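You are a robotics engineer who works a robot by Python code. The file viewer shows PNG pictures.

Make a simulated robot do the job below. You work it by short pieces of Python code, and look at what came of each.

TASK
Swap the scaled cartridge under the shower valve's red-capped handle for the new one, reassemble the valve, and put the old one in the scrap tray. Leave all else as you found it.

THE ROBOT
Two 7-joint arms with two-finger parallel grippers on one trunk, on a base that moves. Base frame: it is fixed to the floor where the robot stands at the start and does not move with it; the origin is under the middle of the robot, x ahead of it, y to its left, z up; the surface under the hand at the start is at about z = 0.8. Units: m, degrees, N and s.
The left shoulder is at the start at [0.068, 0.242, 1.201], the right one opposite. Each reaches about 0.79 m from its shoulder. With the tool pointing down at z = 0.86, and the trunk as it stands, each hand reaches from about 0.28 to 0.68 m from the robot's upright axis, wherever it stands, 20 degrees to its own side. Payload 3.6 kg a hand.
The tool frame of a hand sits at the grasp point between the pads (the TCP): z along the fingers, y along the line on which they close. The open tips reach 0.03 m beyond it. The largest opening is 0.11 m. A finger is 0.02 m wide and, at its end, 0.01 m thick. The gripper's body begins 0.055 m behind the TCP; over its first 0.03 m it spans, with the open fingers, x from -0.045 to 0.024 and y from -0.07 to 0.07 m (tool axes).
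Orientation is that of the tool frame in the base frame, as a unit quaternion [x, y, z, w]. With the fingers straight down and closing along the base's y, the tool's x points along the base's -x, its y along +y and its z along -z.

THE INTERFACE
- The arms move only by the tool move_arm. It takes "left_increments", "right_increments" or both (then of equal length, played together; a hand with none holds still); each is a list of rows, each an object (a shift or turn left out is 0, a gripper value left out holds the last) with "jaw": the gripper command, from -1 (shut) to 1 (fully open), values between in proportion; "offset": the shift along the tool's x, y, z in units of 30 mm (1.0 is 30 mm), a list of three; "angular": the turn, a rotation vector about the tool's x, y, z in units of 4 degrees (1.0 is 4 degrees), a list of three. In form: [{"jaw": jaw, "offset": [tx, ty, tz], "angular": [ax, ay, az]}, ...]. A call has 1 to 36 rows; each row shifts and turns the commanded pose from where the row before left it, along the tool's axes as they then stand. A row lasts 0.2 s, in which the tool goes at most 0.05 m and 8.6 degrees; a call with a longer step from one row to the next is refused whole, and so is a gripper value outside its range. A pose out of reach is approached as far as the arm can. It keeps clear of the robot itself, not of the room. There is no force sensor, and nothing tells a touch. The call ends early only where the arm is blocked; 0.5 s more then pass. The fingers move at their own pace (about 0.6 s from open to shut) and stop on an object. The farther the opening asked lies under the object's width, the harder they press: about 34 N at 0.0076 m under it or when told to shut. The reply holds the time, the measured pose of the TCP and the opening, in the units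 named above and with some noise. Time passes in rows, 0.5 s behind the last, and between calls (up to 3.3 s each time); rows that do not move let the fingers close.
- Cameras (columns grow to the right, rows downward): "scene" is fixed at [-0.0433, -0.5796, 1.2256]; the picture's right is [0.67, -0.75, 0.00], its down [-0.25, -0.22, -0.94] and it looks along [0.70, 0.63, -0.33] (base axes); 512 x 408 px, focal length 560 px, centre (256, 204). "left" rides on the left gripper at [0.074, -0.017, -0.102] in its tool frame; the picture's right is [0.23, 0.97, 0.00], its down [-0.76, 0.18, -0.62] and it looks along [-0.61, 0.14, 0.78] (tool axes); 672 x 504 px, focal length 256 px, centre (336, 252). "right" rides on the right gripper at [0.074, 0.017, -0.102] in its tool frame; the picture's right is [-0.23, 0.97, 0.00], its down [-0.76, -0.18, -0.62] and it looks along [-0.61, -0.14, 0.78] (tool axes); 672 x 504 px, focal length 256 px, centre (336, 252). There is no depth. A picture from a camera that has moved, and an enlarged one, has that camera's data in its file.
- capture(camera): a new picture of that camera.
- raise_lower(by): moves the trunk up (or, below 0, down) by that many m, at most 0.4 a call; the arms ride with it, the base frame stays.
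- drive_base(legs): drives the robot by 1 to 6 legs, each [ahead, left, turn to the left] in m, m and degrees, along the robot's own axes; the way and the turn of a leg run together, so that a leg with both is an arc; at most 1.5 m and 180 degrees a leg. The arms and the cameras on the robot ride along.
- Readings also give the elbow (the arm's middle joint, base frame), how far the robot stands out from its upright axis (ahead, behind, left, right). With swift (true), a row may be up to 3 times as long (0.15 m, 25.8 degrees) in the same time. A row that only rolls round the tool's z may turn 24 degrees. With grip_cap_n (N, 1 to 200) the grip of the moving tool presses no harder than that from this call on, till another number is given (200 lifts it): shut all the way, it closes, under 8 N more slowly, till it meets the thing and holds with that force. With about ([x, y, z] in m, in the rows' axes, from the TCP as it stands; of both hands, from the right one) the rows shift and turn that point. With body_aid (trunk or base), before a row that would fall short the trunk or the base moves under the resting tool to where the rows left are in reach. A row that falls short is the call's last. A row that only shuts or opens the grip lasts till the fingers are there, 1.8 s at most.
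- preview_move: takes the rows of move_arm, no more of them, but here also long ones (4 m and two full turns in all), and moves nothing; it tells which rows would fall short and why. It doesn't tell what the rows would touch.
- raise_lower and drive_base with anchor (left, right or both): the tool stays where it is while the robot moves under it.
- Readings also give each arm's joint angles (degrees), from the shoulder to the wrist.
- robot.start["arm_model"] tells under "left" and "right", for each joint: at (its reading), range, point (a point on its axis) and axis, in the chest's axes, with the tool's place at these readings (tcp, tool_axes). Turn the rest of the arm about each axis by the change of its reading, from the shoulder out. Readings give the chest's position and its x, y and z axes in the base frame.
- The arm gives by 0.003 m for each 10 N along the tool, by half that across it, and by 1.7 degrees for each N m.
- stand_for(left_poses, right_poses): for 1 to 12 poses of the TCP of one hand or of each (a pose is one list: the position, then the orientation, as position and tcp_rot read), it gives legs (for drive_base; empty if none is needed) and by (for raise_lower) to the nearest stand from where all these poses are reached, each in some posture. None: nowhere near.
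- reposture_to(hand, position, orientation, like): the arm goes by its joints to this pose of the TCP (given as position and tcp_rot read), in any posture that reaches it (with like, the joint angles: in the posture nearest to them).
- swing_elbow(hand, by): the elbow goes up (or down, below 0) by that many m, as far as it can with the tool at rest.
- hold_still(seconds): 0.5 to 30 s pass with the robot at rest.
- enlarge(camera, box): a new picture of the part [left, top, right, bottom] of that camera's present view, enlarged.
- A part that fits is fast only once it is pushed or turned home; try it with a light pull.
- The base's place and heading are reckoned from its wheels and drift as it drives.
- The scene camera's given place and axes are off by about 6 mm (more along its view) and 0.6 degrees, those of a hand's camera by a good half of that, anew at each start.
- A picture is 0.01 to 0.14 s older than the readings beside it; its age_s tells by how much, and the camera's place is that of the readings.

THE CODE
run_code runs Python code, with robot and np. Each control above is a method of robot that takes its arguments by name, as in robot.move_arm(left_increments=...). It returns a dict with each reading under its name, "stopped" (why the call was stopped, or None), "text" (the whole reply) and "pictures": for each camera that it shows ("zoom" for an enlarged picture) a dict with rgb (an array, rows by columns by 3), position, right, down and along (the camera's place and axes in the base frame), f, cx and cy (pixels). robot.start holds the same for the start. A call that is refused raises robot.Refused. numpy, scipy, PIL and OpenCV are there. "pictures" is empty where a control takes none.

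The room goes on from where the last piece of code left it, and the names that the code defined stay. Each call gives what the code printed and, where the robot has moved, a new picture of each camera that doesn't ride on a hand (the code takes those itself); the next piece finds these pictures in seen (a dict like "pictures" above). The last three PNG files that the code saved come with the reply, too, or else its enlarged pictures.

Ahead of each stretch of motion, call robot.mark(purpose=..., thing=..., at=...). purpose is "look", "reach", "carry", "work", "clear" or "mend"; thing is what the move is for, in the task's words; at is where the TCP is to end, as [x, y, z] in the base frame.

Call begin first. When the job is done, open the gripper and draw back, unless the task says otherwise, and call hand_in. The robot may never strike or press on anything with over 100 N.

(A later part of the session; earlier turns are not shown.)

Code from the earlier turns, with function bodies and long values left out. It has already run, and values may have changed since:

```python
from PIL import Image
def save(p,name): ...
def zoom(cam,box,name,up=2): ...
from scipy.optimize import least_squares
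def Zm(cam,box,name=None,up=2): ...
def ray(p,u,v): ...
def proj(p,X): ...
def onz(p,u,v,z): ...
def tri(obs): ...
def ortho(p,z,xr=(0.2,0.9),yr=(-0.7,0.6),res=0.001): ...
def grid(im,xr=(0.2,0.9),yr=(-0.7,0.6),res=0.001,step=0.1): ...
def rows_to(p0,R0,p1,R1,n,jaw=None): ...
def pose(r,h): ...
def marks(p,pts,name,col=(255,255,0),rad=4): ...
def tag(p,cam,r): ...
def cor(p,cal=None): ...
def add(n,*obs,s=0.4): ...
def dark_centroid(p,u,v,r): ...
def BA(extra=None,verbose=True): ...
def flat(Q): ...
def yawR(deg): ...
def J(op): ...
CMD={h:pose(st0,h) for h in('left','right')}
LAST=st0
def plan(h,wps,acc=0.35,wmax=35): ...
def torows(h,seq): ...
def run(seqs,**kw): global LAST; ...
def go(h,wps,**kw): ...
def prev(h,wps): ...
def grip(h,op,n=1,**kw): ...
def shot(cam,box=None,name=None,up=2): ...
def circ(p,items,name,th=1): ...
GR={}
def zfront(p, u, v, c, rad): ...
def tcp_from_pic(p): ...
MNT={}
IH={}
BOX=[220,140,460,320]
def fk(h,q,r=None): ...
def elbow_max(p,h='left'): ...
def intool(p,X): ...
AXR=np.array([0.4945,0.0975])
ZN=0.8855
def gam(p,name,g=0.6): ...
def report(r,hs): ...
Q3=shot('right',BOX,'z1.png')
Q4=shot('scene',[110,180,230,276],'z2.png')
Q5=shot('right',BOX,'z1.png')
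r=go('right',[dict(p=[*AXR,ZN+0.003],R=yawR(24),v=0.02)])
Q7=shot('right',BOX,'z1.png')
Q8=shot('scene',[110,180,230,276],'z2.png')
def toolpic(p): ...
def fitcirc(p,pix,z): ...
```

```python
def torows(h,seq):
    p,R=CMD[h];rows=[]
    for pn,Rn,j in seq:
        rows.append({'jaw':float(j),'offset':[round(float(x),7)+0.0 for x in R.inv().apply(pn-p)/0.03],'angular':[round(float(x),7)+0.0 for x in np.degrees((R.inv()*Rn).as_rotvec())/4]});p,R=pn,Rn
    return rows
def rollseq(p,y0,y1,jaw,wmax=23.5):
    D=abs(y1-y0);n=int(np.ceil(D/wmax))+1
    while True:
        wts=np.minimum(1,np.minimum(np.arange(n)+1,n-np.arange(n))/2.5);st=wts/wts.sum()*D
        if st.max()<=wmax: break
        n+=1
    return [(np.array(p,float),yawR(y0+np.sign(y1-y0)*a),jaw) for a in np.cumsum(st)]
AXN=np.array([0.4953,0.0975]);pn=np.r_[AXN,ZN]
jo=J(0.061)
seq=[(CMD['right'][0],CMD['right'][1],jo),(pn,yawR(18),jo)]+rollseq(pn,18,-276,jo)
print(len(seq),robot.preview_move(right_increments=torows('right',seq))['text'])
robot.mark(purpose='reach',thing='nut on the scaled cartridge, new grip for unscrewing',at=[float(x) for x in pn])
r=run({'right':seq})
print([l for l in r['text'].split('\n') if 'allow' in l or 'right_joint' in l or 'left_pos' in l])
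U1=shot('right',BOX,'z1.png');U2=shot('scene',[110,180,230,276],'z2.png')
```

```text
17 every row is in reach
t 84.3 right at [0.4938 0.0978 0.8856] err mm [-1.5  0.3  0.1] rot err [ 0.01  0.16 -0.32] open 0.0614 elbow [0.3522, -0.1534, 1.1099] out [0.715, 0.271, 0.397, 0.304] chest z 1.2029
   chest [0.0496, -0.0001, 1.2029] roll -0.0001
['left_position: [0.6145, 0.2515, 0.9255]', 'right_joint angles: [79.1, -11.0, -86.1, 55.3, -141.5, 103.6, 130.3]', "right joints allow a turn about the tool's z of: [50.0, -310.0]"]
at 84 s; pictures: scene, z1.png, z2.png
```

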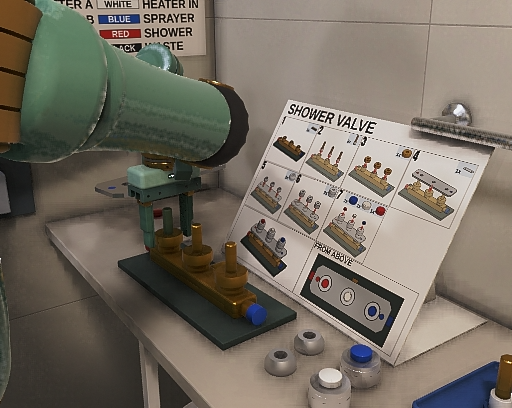

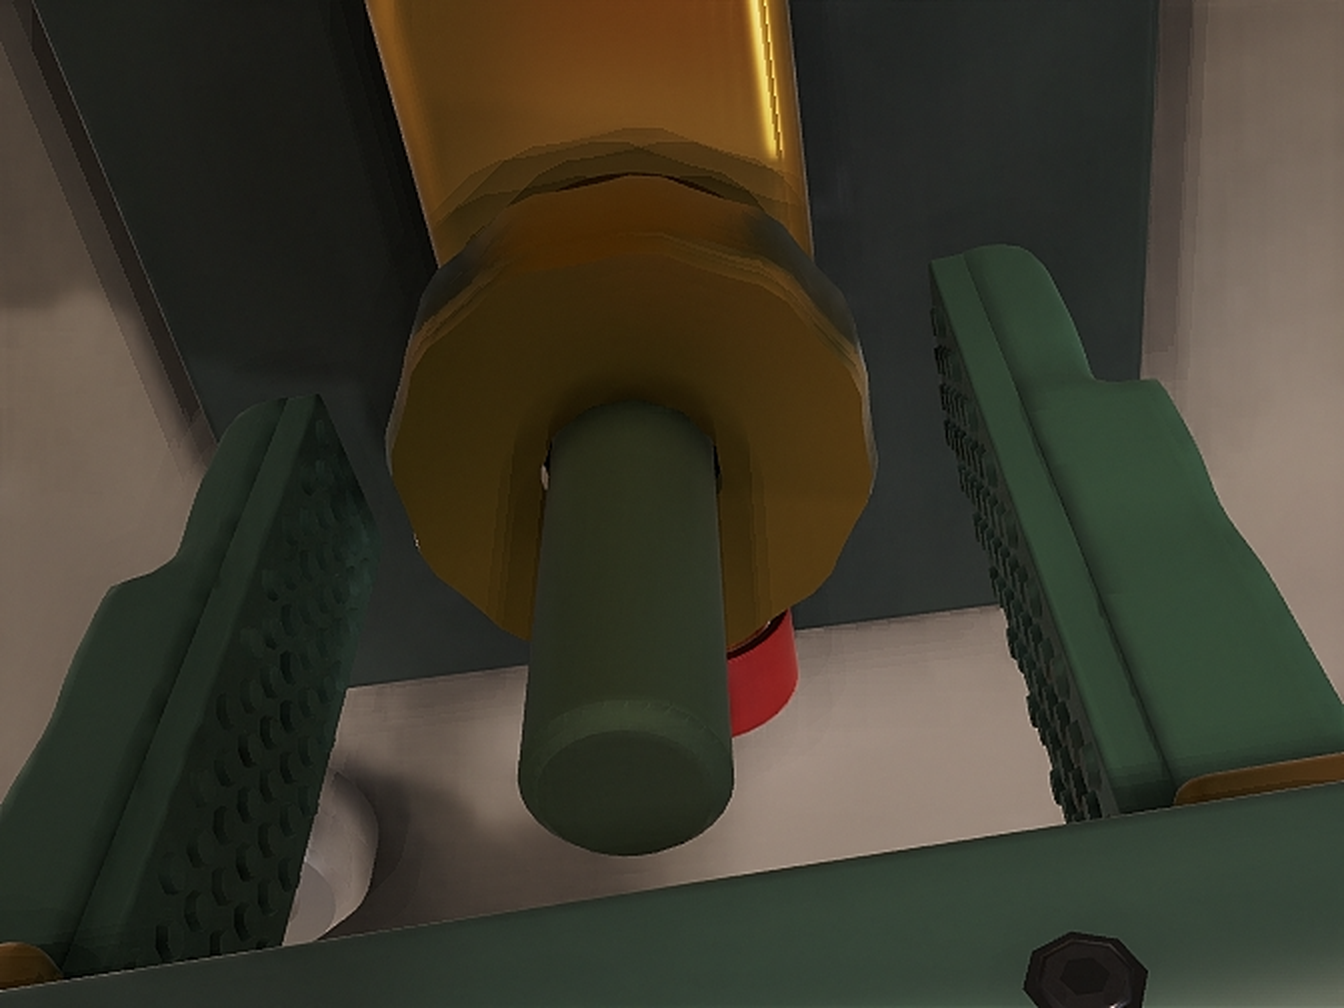

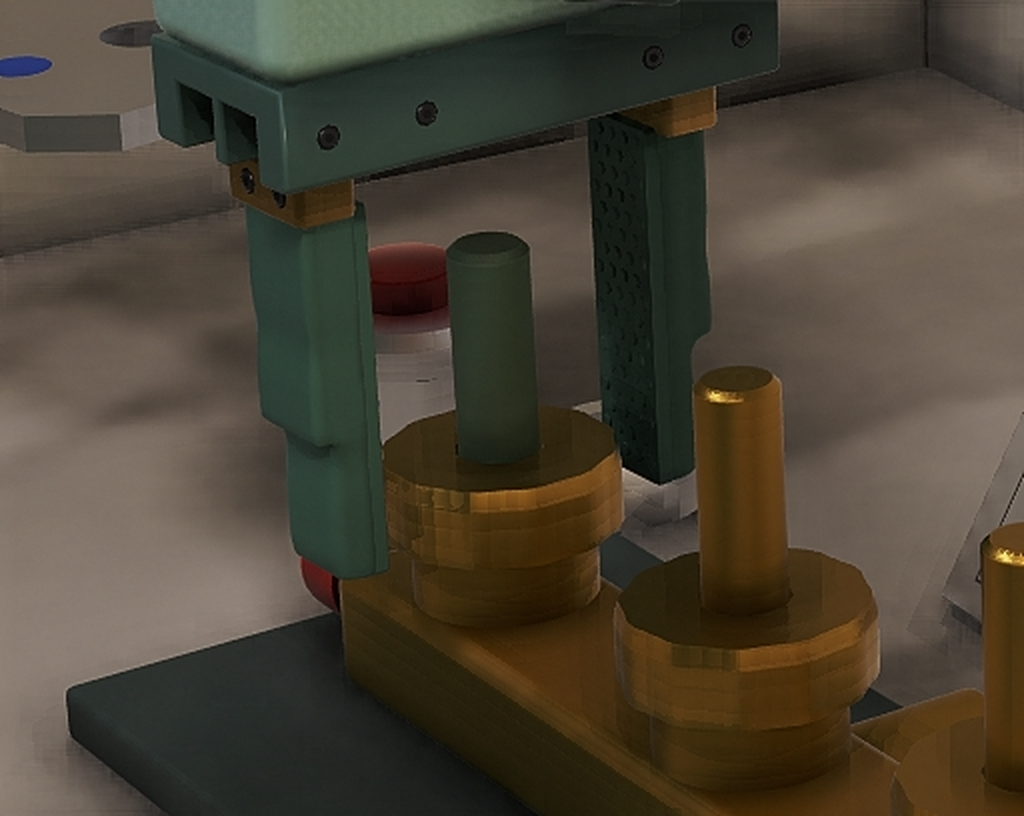

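```python
pu=pn+[0,0,0.003]
seq=[(pn,CMD['right'][1],-1.0),(pu,yawR(-272),-1.0)]+rollseq(pu,-272,-126,-1.0,wmax=18)
robot.mark(purpose='work',thing='nut on the scaled cartridge',at=[float(x) for x in pu])
r=run({'right':seq})
U3=shot('right',BOX,'z1.png');U4=shot('scene',[110,180,230,276],'z2.png')
```

```text
t 87.3 right at [0.4929 0.0961 0.8863] err mm [-2.4 -1.4 -2.2] rot err [-0.51  0.25 -0.1 ] open 0.0473 elbow [0.3611, -0.1487, 1.1515] out [0.715, 0.271, 0.396, 0.306] chest z 1.2044
   chest [0.0489, 0.0001, 1.2044] roll 0.0004
at 87 s; pictures: scene, z1.png, z2.png
```

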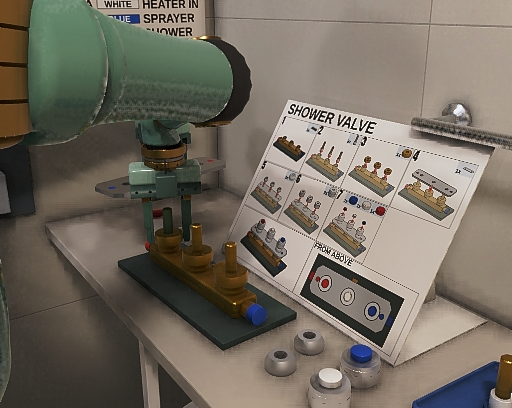

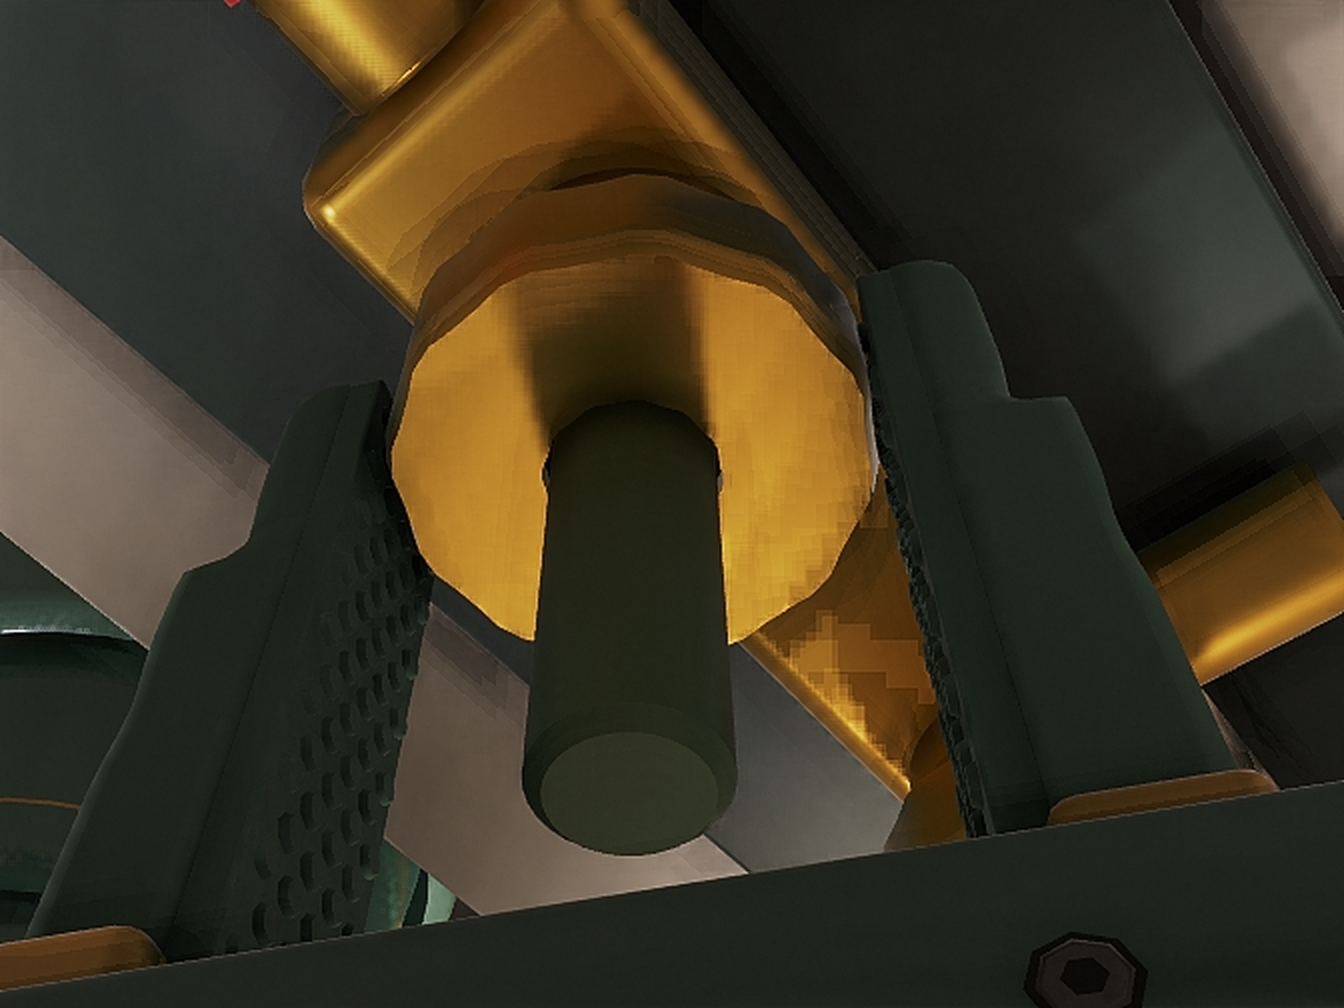

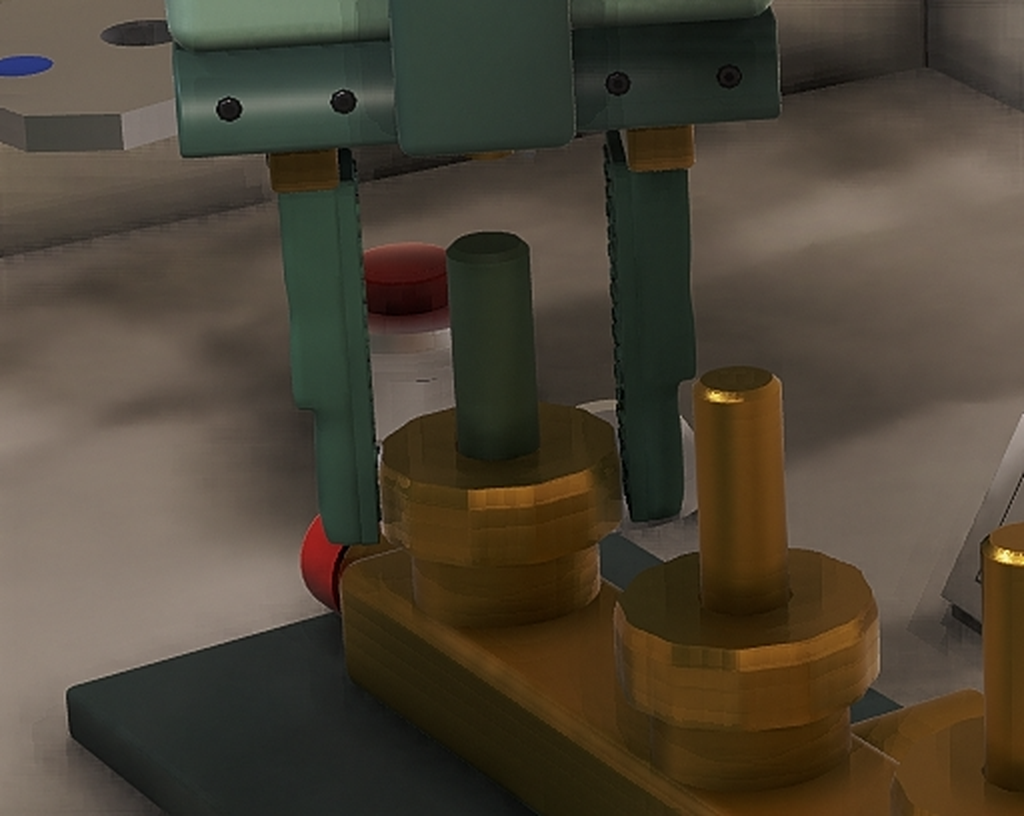

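```python
pu=np.r_[0.4948,0.0973,ZN+0.004]
seq=[(pu,yawR(-122),-1.0)]+rollseq(pu,-122,24,-1.0,wmax=18)
r=run({'right':seq})
print([l for l in r['text'].split('\n') if 'allow' in l or 'right_joint' in l])
U5=shot('right',BOX,'z1.png');U6=shot('scene',[110,180,230,276],'z2.png')
```

```text
t 89.8 right at [0.4953 0.0981 0.8866] err mm [ 0.5  0.8 -2.9] rot err [ 0.05 -0.22 -0.1 ] open 0.047 elbow [0.3657, -0.1441, 1.1728] out [0.716, 0.271, 0.397, 0.306] chest z 1.2038
   chest [0.0492, 0.0004, 1.2038] roll 0.0
['right_joint angles: [94.2, -13.2, -112.9, 55.9, -103.9, 82.6, -159.7]', "right joints allow a turn about the tool's z of: [350.0, -10.0]"]
at 90 s; pictures: scene, z1.png, z2.png
```

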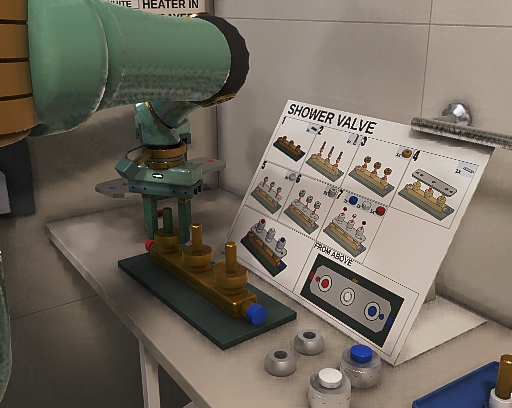

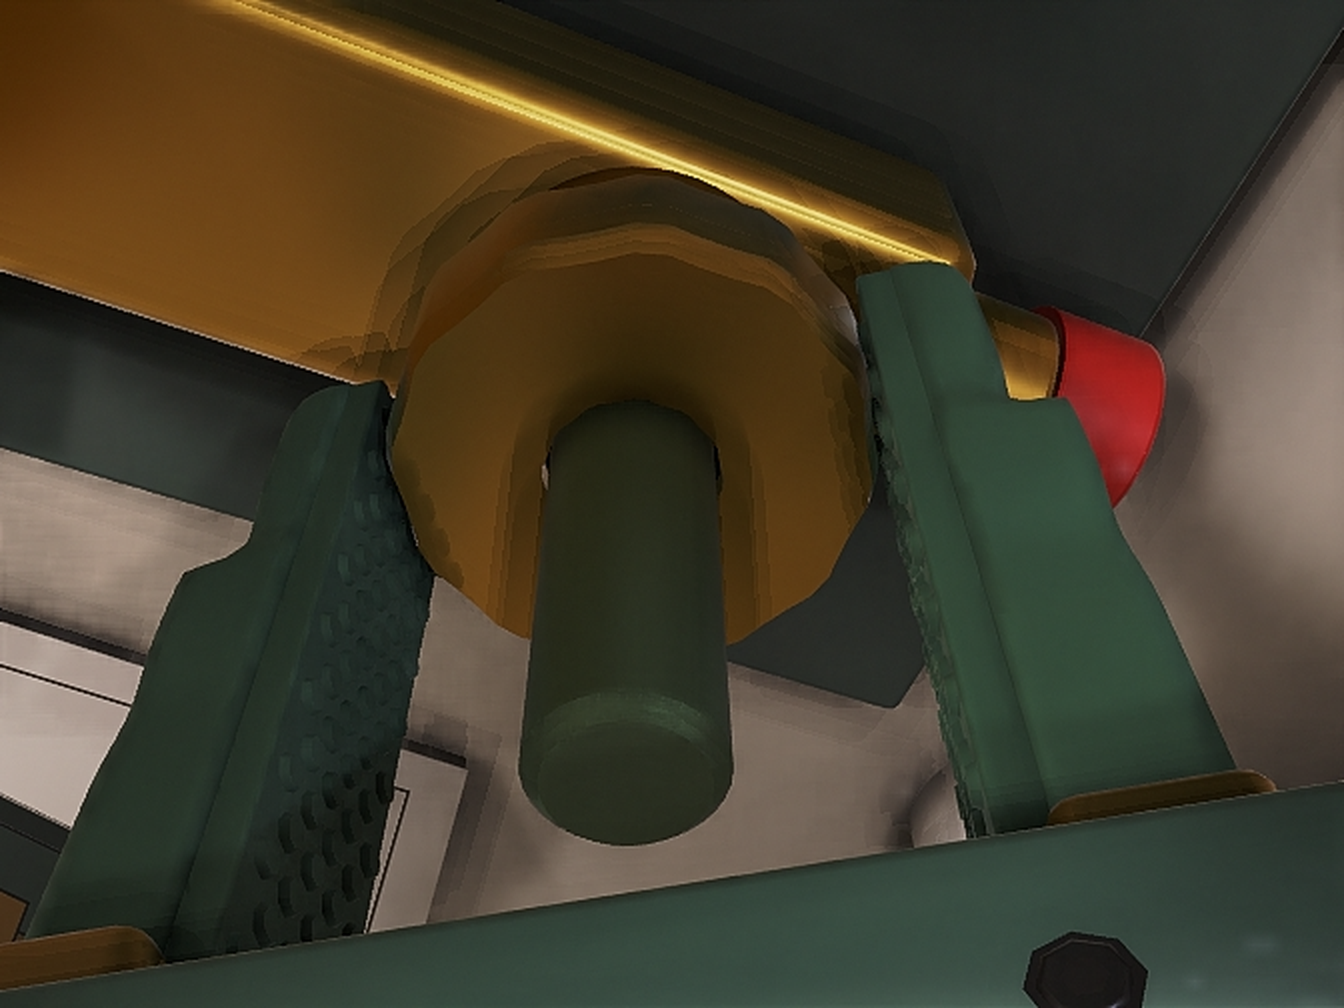

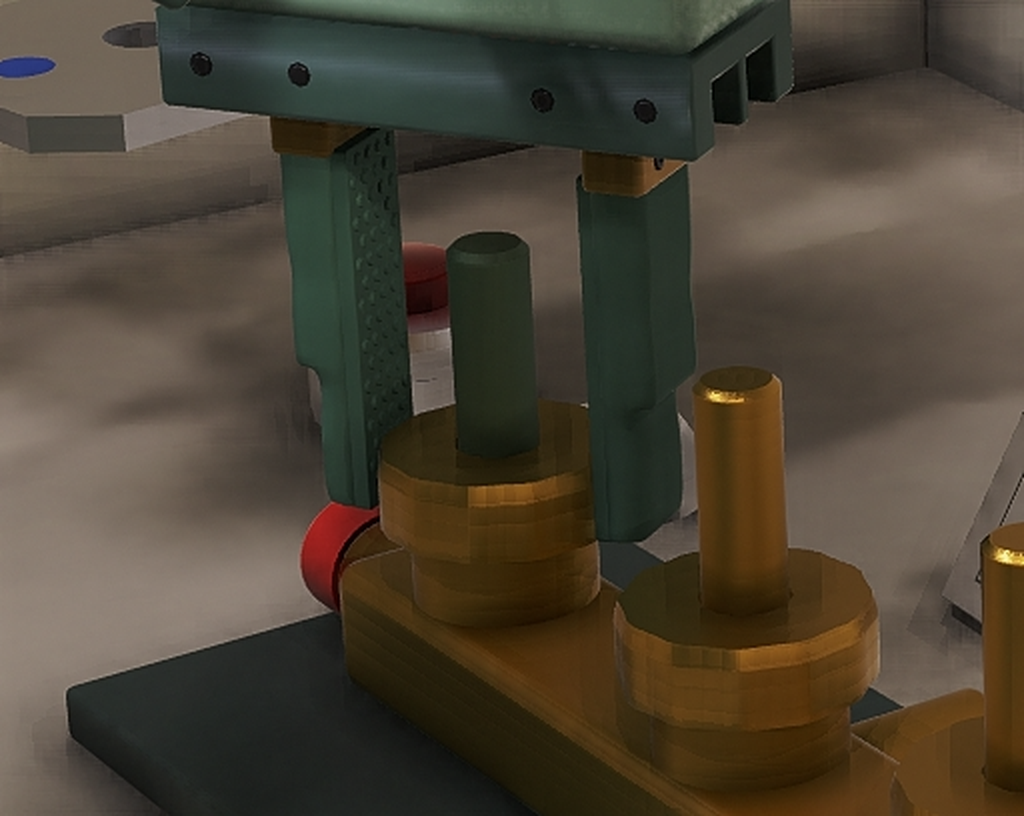

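```python
AXN=np.array([0.4949,0.0975]);pn=np.r_[AXN,ZN+0.0014]
seq=[(CMD['right'][0],CMD['right'][1],jo),(pn,yawR(18),jo)]+rollseq(pn,18,-276,jo)
robot.mark(purpose='reach',thing='nut on the scaled cartridge, new grip for unscrewing',at=[float(x) for x in pn])
r=run({'right':seq})
pu=pn+[0,0,0.0035]
seq=[(pn,CMD['right'][1],-1.0),(pu,yawR(-272),-1.0)]+rollseq(pu,-272,-156,-1.0,wmax=20)
robot.mark(purpose='work',thing='nut on the scaled cartridge',at=[float(x) for x in pu])
r=run({'right':seq})
U7=shot('right',BOX,'z1.png');U8=shot('scene',[110,180,230,276],'z2.png')
```

```text
t 93.8 right at [0.494  0.0981 0.8856] err mm [-0.9  0.6 -1.3] rot err [ 0.09  0.08 -0.49] open 0.0611 elbow [0.3559, -0.1565, 1.1128] out [0.715, 0.271, 0.396, 0.304] chest z 1.2039
   chest [0.0485, -0.0001, 1.2039] roll 0.0
t 96.5 right at [0.4938 0.0973 0.8899] err mm [-1.1 -0.2 -0.5] rot err [-0.16  0.2  -0.21] open 0.0469 elbow [0.3637, -0.1519, 1.1455] out [0.716, 0.271, 0.397, 0.304] chest z 1.2035
   chest [0.049, 0.0, 1.2035] roll -0.0001
at 97 s; pictures: scene, z1.png, z2.png
```

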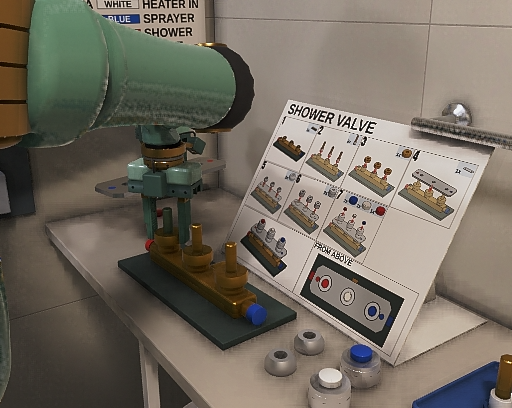

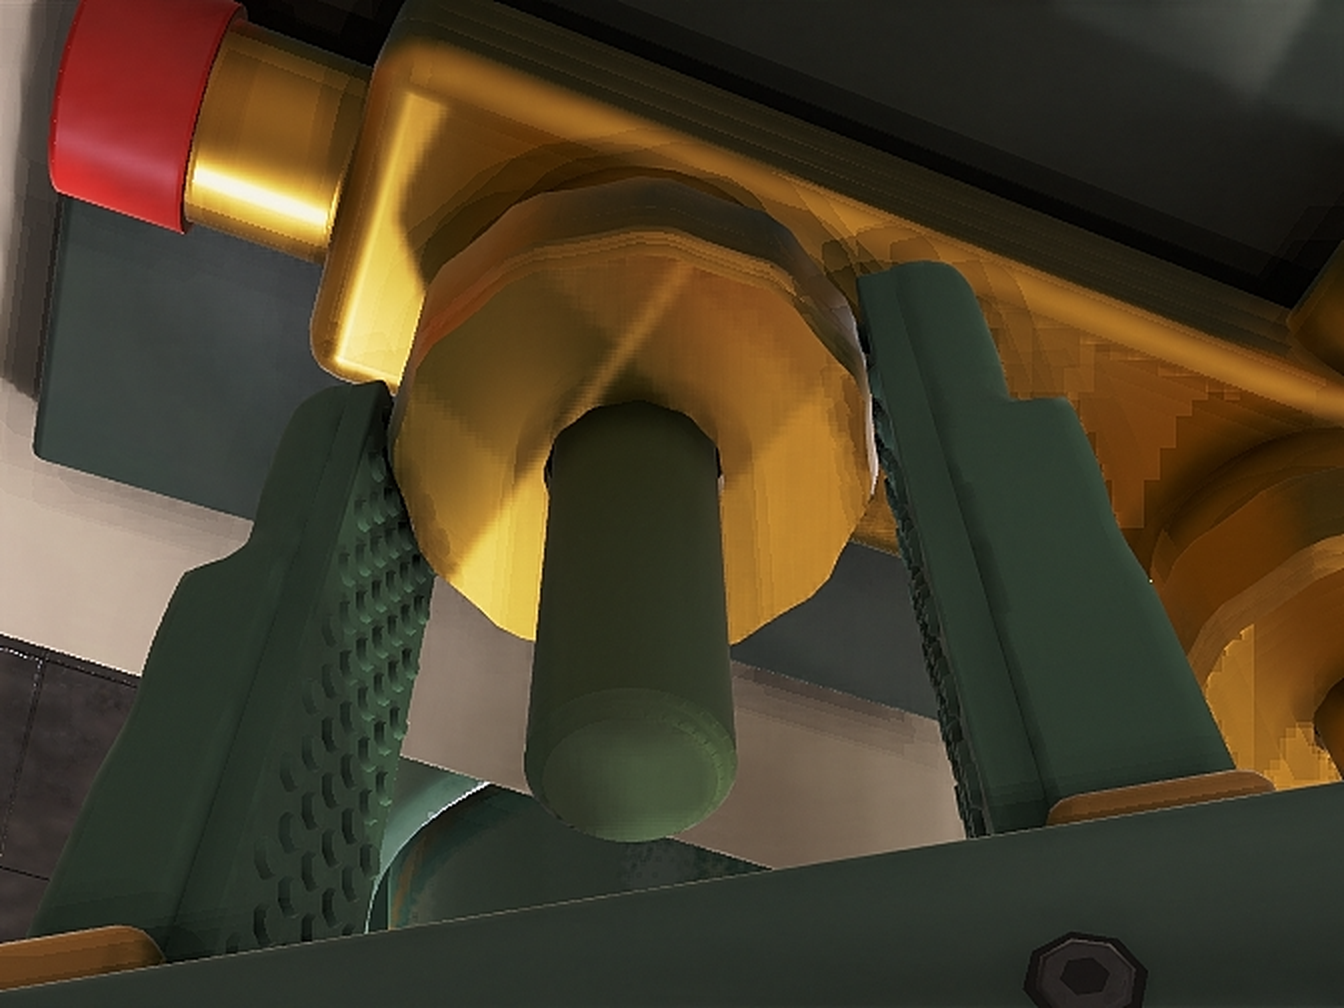

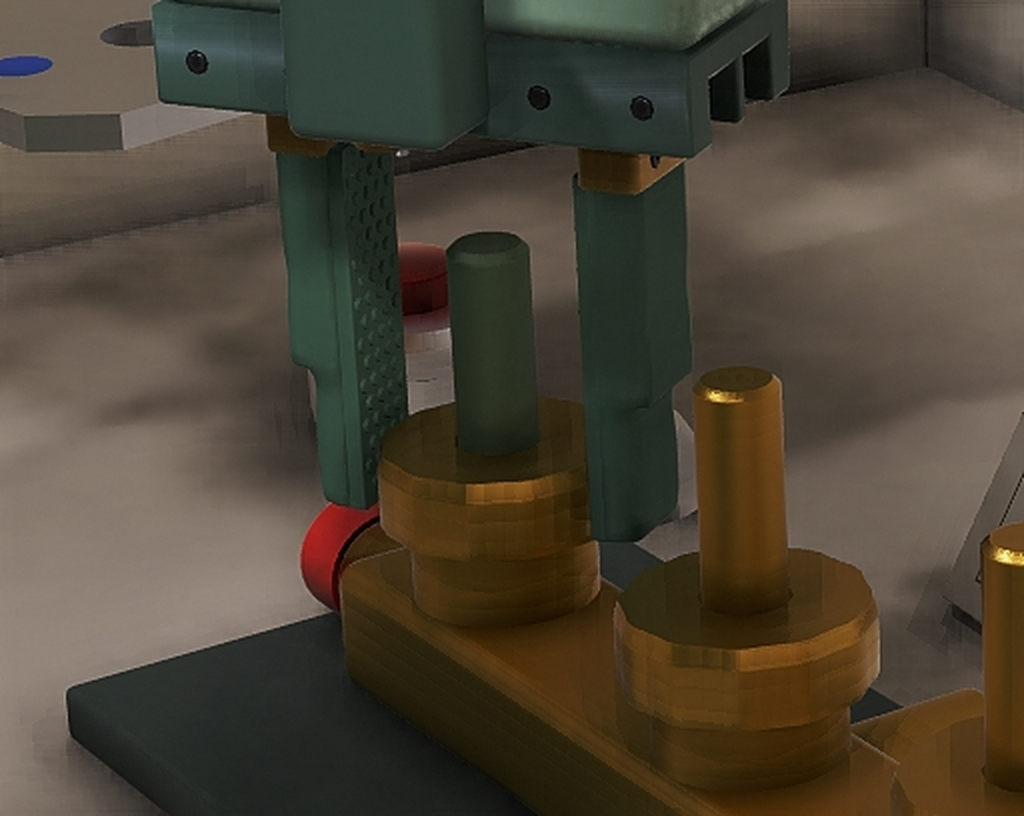

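```python
U9=shot('scene',[110,180,230,276],'z1.png');U10=shot('right',BOX)
print(tcp_from_pic(U7)[0],tcp_from_pic(U10)[0],U8['age_s'] if 'age_s' in U8 else None)
print(fk('right',LAST['right_joint angles'])[0][-1])
def strip(ps,box,name,sc=2):
    ims=[np.asarray(p['rgb'])[box[1]:box[3],box[0]:box[2]] for p in ps]
    im=np.concatenate(ims,1).astype(float);im=(255*(im/255)**0.6).astype(np.uint8)
    Image.fromarray(im).resize((im.shape[1]*sc,im.shape[0]*sc),Image.LANCZOS).save(name)
strip([Q4,Q8,U4,U6,U8,U9],[440,400,550,640],'z2.png')
```

```text
[0.492  0.0987 0.888 ] [0.492  0.0987 0.888 ] 0.085
[0.4927 0.0968 0.8883]
at 97 s; pictures: z1.png, z2.png
```

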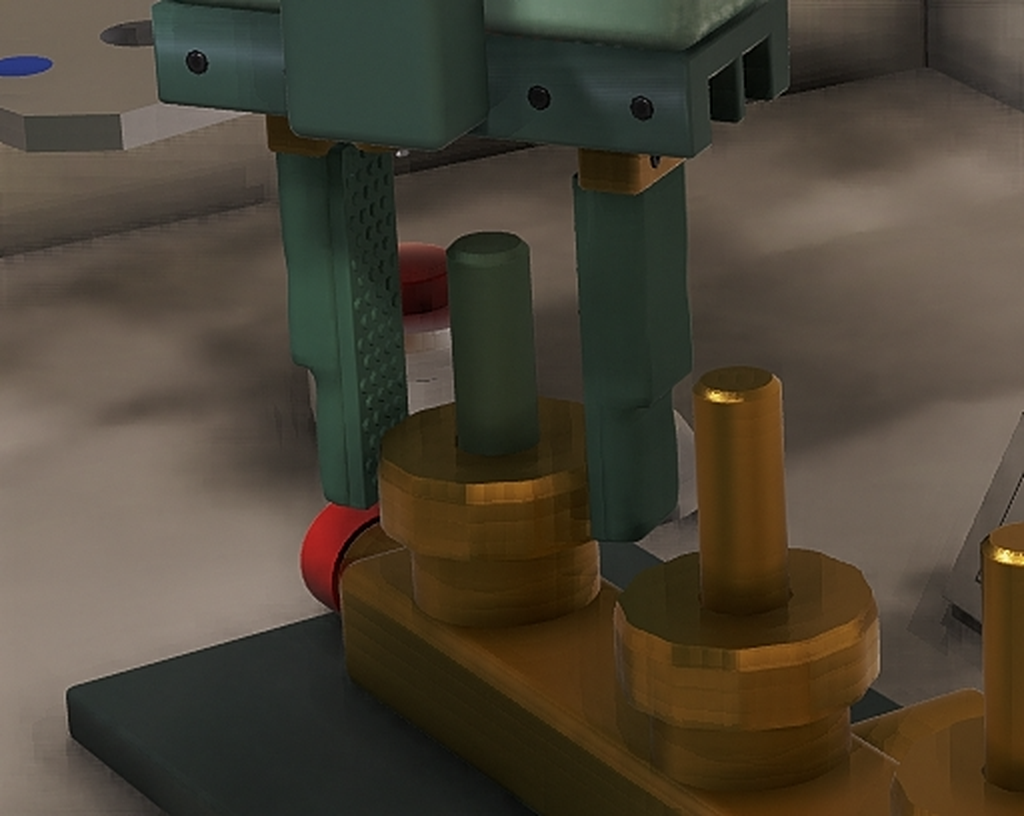

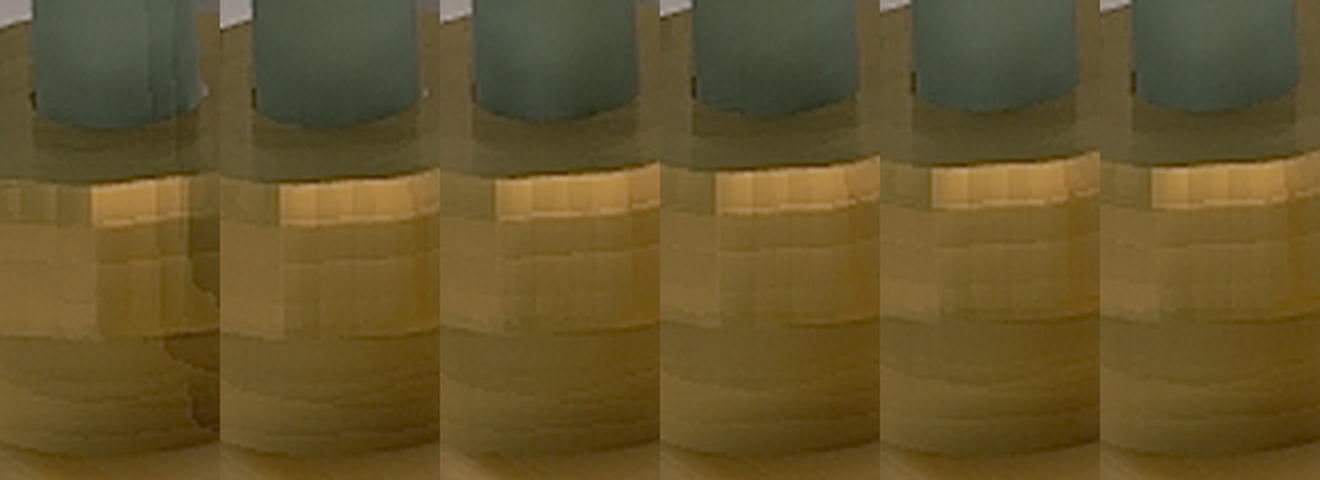

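```python
pu=np.r_[AXN,ZN+0.006]
seq=[(pu,yawR(-152),-1.0)]+rollseq(pu,-152,0,-1.0,wmax=20)
r=run({'right':seq})
U11=shot('right',BOX,'z1.png');U12=shot('scene',[110,180,230,276],'z2.png')
strip([Q4,U4,U6,U8,U12],[440,400,550,640],'z3.png')
```

```text
t 99.1 right at [0.4925 0.0976 0.8908] err mm [-2.4  0.1 -0.7] rot err [-0.11  0.23  0.23] open 0.046 elbow [0.3649, -0.1469, 1.1671] out [0.715, 0.271, 0.397, 0.306] chest z 1.2012
   chest [0.0491, -0.0004, 1.2012] roll 0.0001
at 99 s; pictures: scene, z1.png, z2.png, z3.png
```

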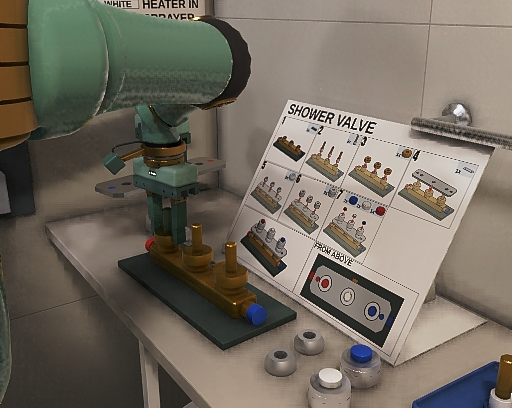

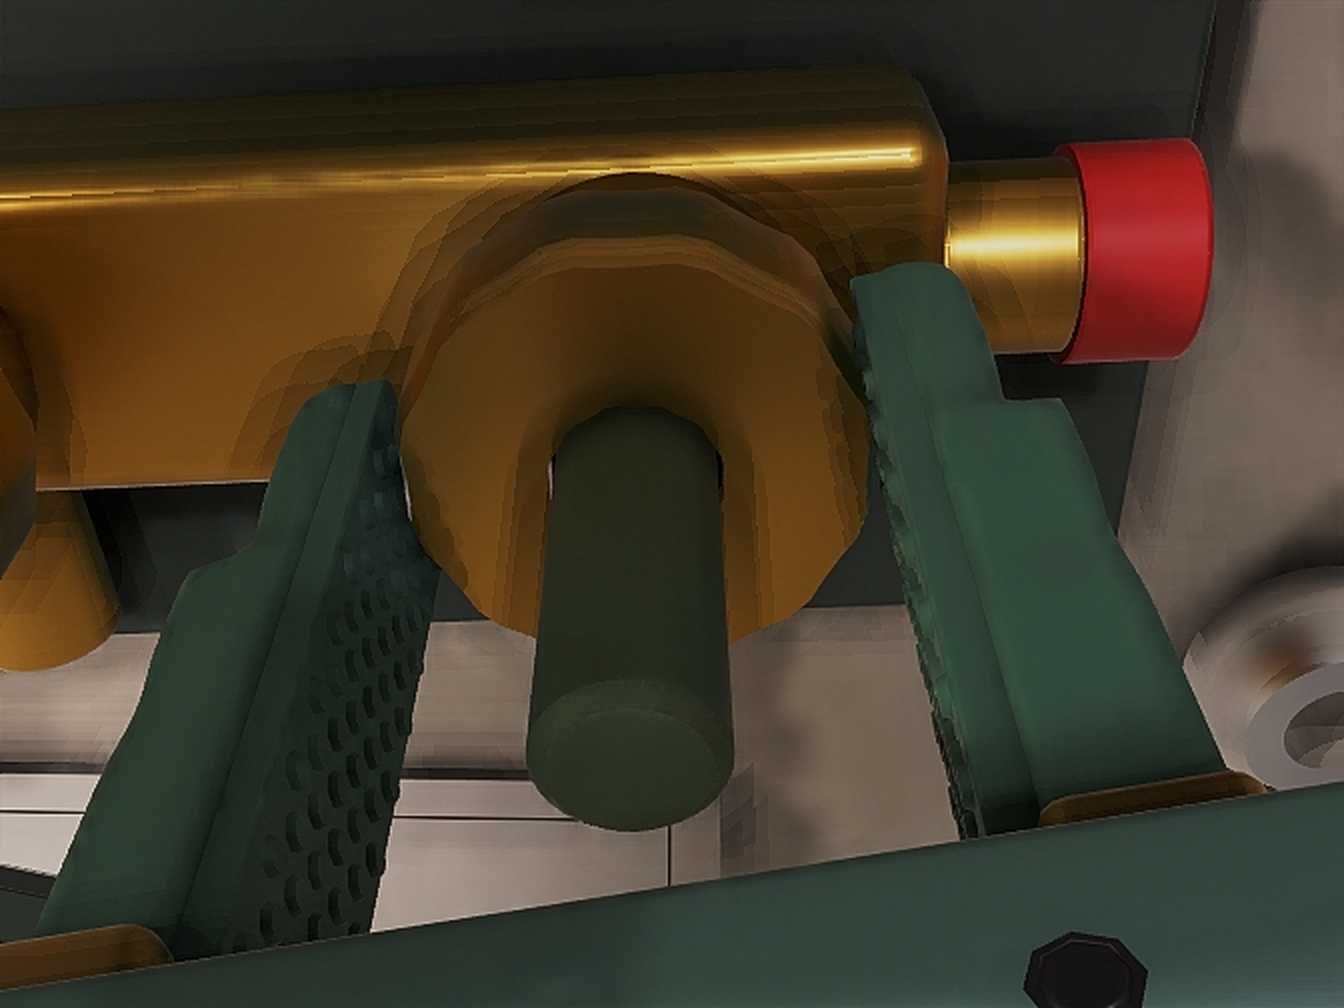

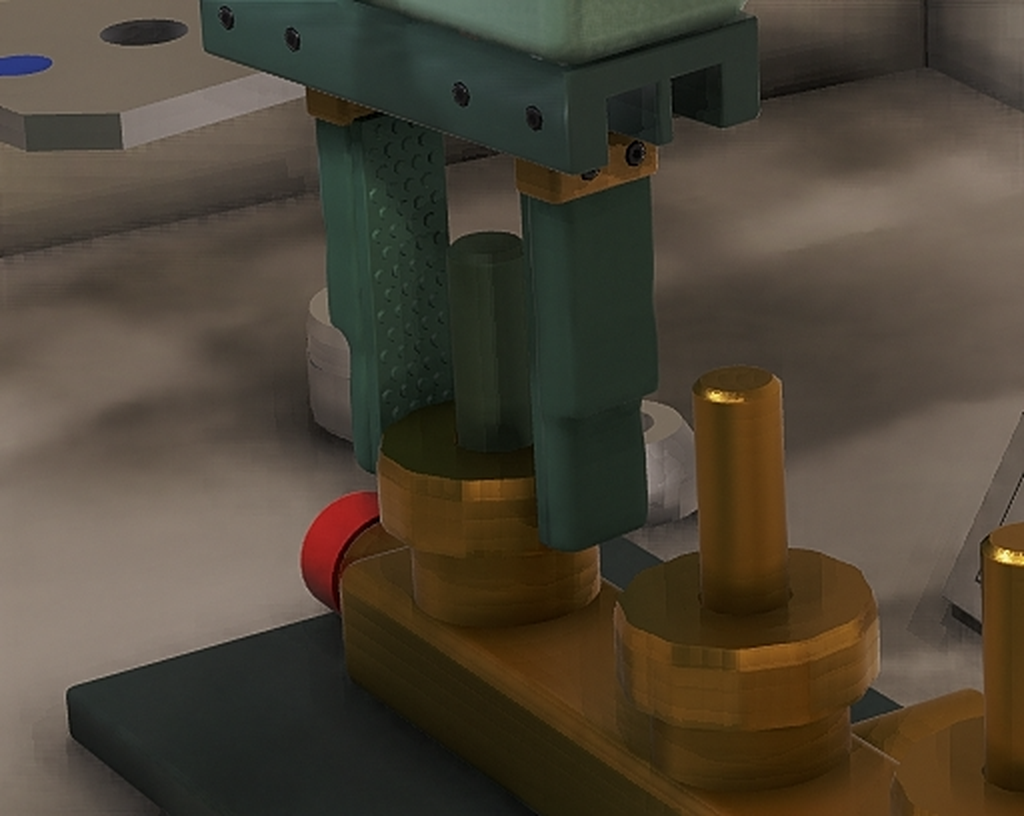

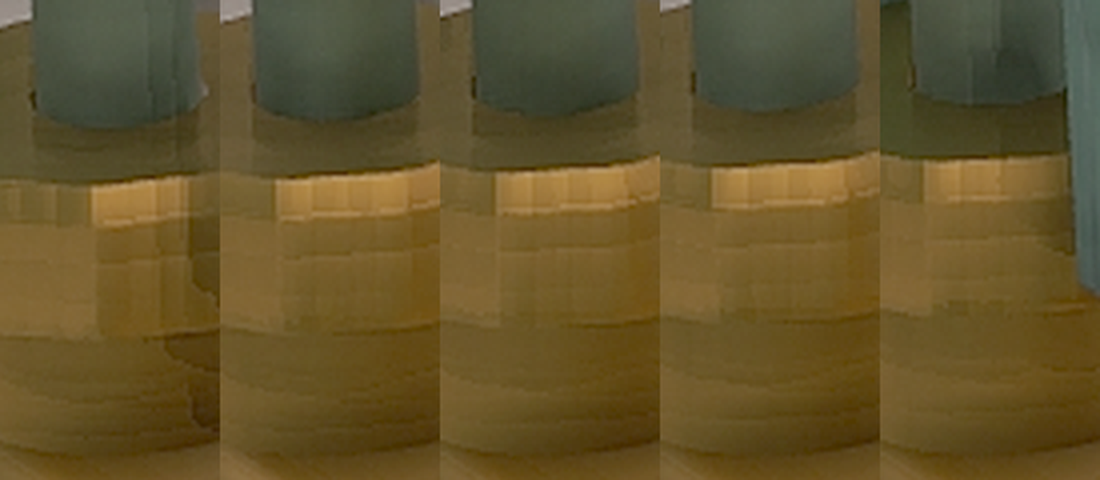

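```python
r=go('right',[dict(p=[*AXN,ZN+0.010],v=0.02)])
U13=shot('right',BOX,'z1.png');U14=shot('scene',[110,180,230,276],'z2.png')
strip([Q4,U6,U8,U12,U14],[440,400,550,640],'z3.png')
```

```text
t 99.6 right at [0.4925 0.0976 0.8908] err mm [-2.4  0.1 -4.7] rot err [-0.11  0.11  0.46] open 0.046 elbow [0.3637, -0.148, 1.1704] out [0.716, 0.271, 0.397, 0.306] chest z 1.2025
   chest [0.0493, -0.0014, 1.2025] roll 0.0
at 100 s; pictures: scene, z1.png, z2.png, z3.png
```

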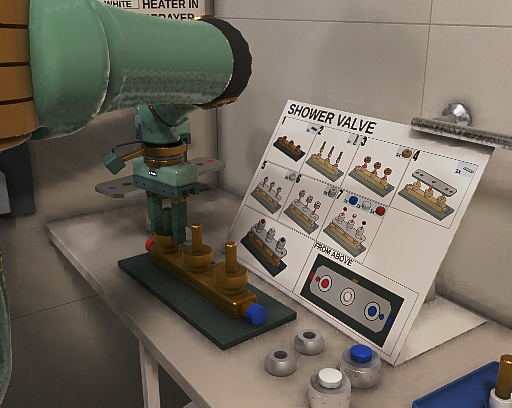

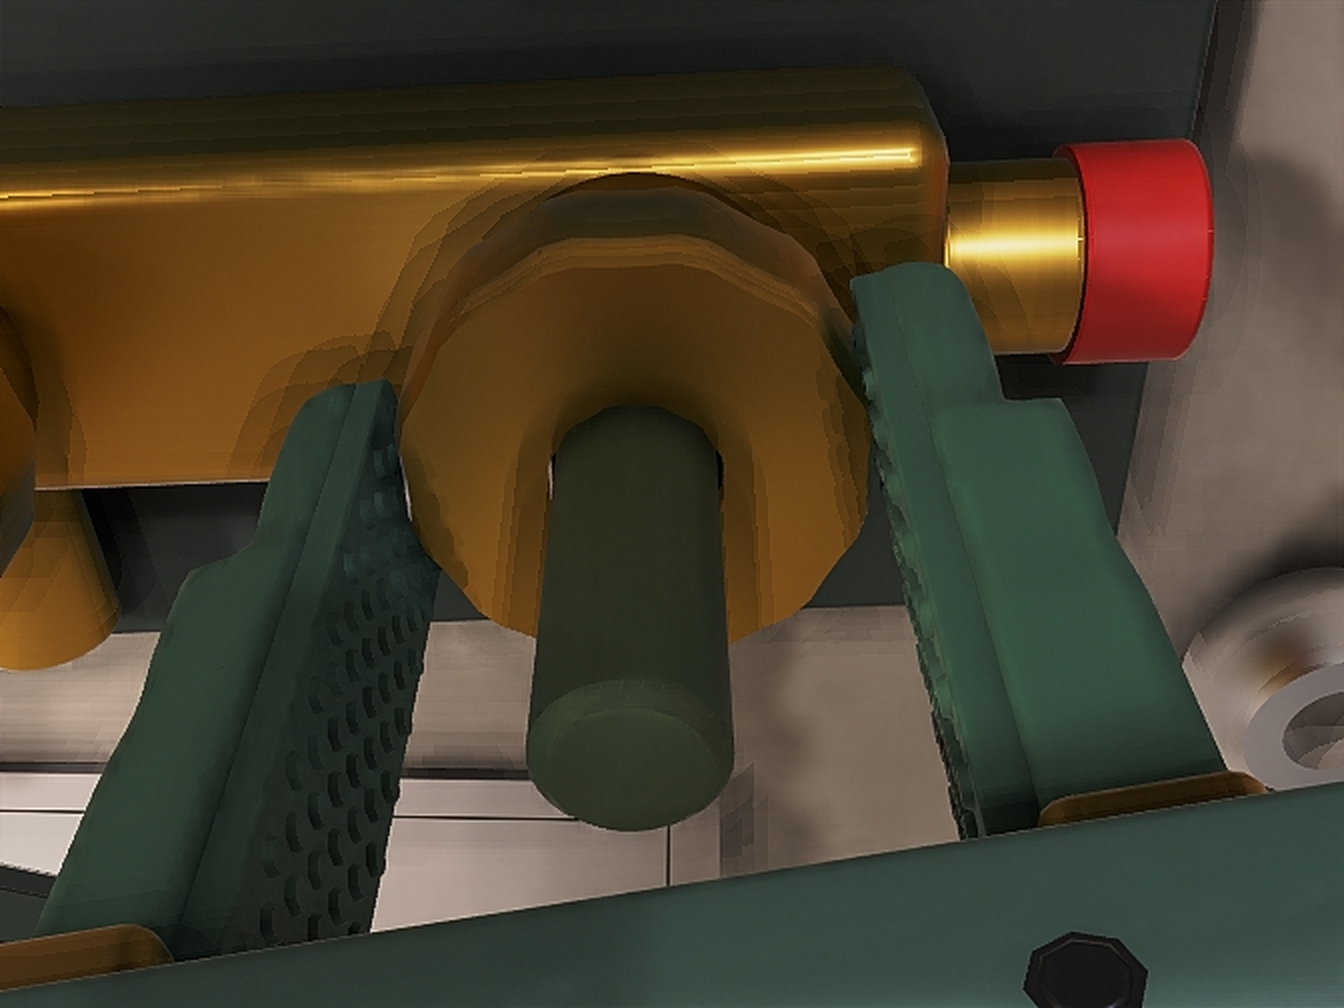

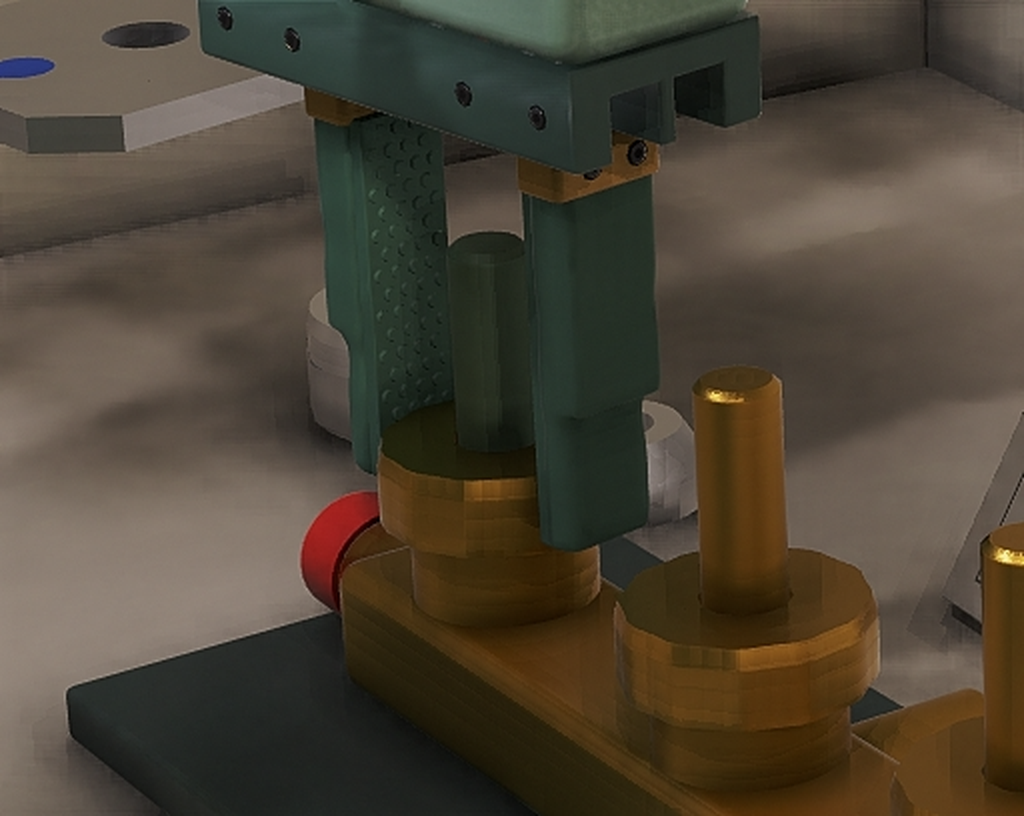

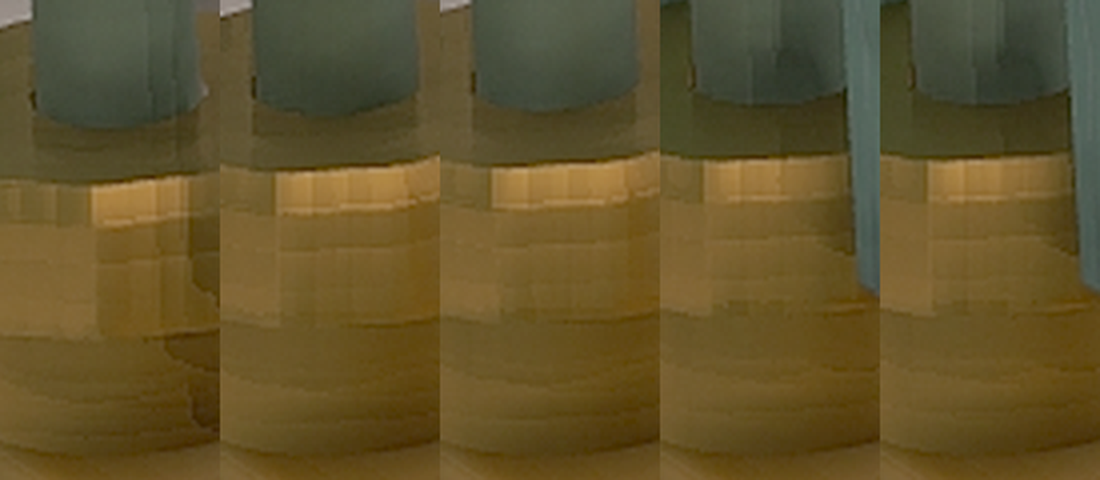

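```python
pu=np.r_[AXN,ZN+0.007]
pn=np.r_[AXN,ZN+0.0028]
seq=[(pu,yawR(5),-1.0),(pu,yawR(17),-1.0),(pu,yawR(24),-1.0),(pu,yawR(24),jo),(pn,yawR(18),jo)]+rollseq(pn,18,-276,jo)
robot.mark(purpose='work',thing='nut on the scaled cartridge',at=[float(x) for x in pn])
r=run({'right':seq})
pu=pn+[0,0,0.004]
seq=[(pn,CMD['right'][1],-1.0),(pu,yawR(-272),-1.0)]+rollseq(pu,-272,-146,-1.0,wmax=20)
robot.mark(purpose='work',thing='nut on the scaled cartridge',at=[float(x) for x in pu])
r=run({'right':seq})
U15=shot('right',BOX,'z1.png');U16=shot('scene',[110,180,230,276],'z2.png')
strip([Q4,U6,U8,U14,U16],[440,400,550,640],'z3.png')
```

```text
t 104.3 right at [0.4935 0.0972 0.8881] err mm [-1.4 -0.3 -0.2] rot err [-0.25 -0.07 -0.16] open 0.0608 elbow [0.3571, -0.1536, 1.1134] out [0.715, 0.271, 0.397, 0.304] chest z 1.2023
   chest [0.0488, 0.0003, 1.2023] roll -0.0002
t 106.9 right at [0.4938 0.0962 0.8883] err mm [-1.1 -1.3 -4. ] rot err [-0.35  0.37  0.33] open 0.046 elbow [0.3642, -0.1529, 1.1495] out [0.716, 0.271, 0.397, 0.305] chest z 1.2027
   chest [0.0492, -0.0005, 1.2027] roll 0.0003
at 107 s; pictures: scene, z1.png, z2.png, z3.png
```

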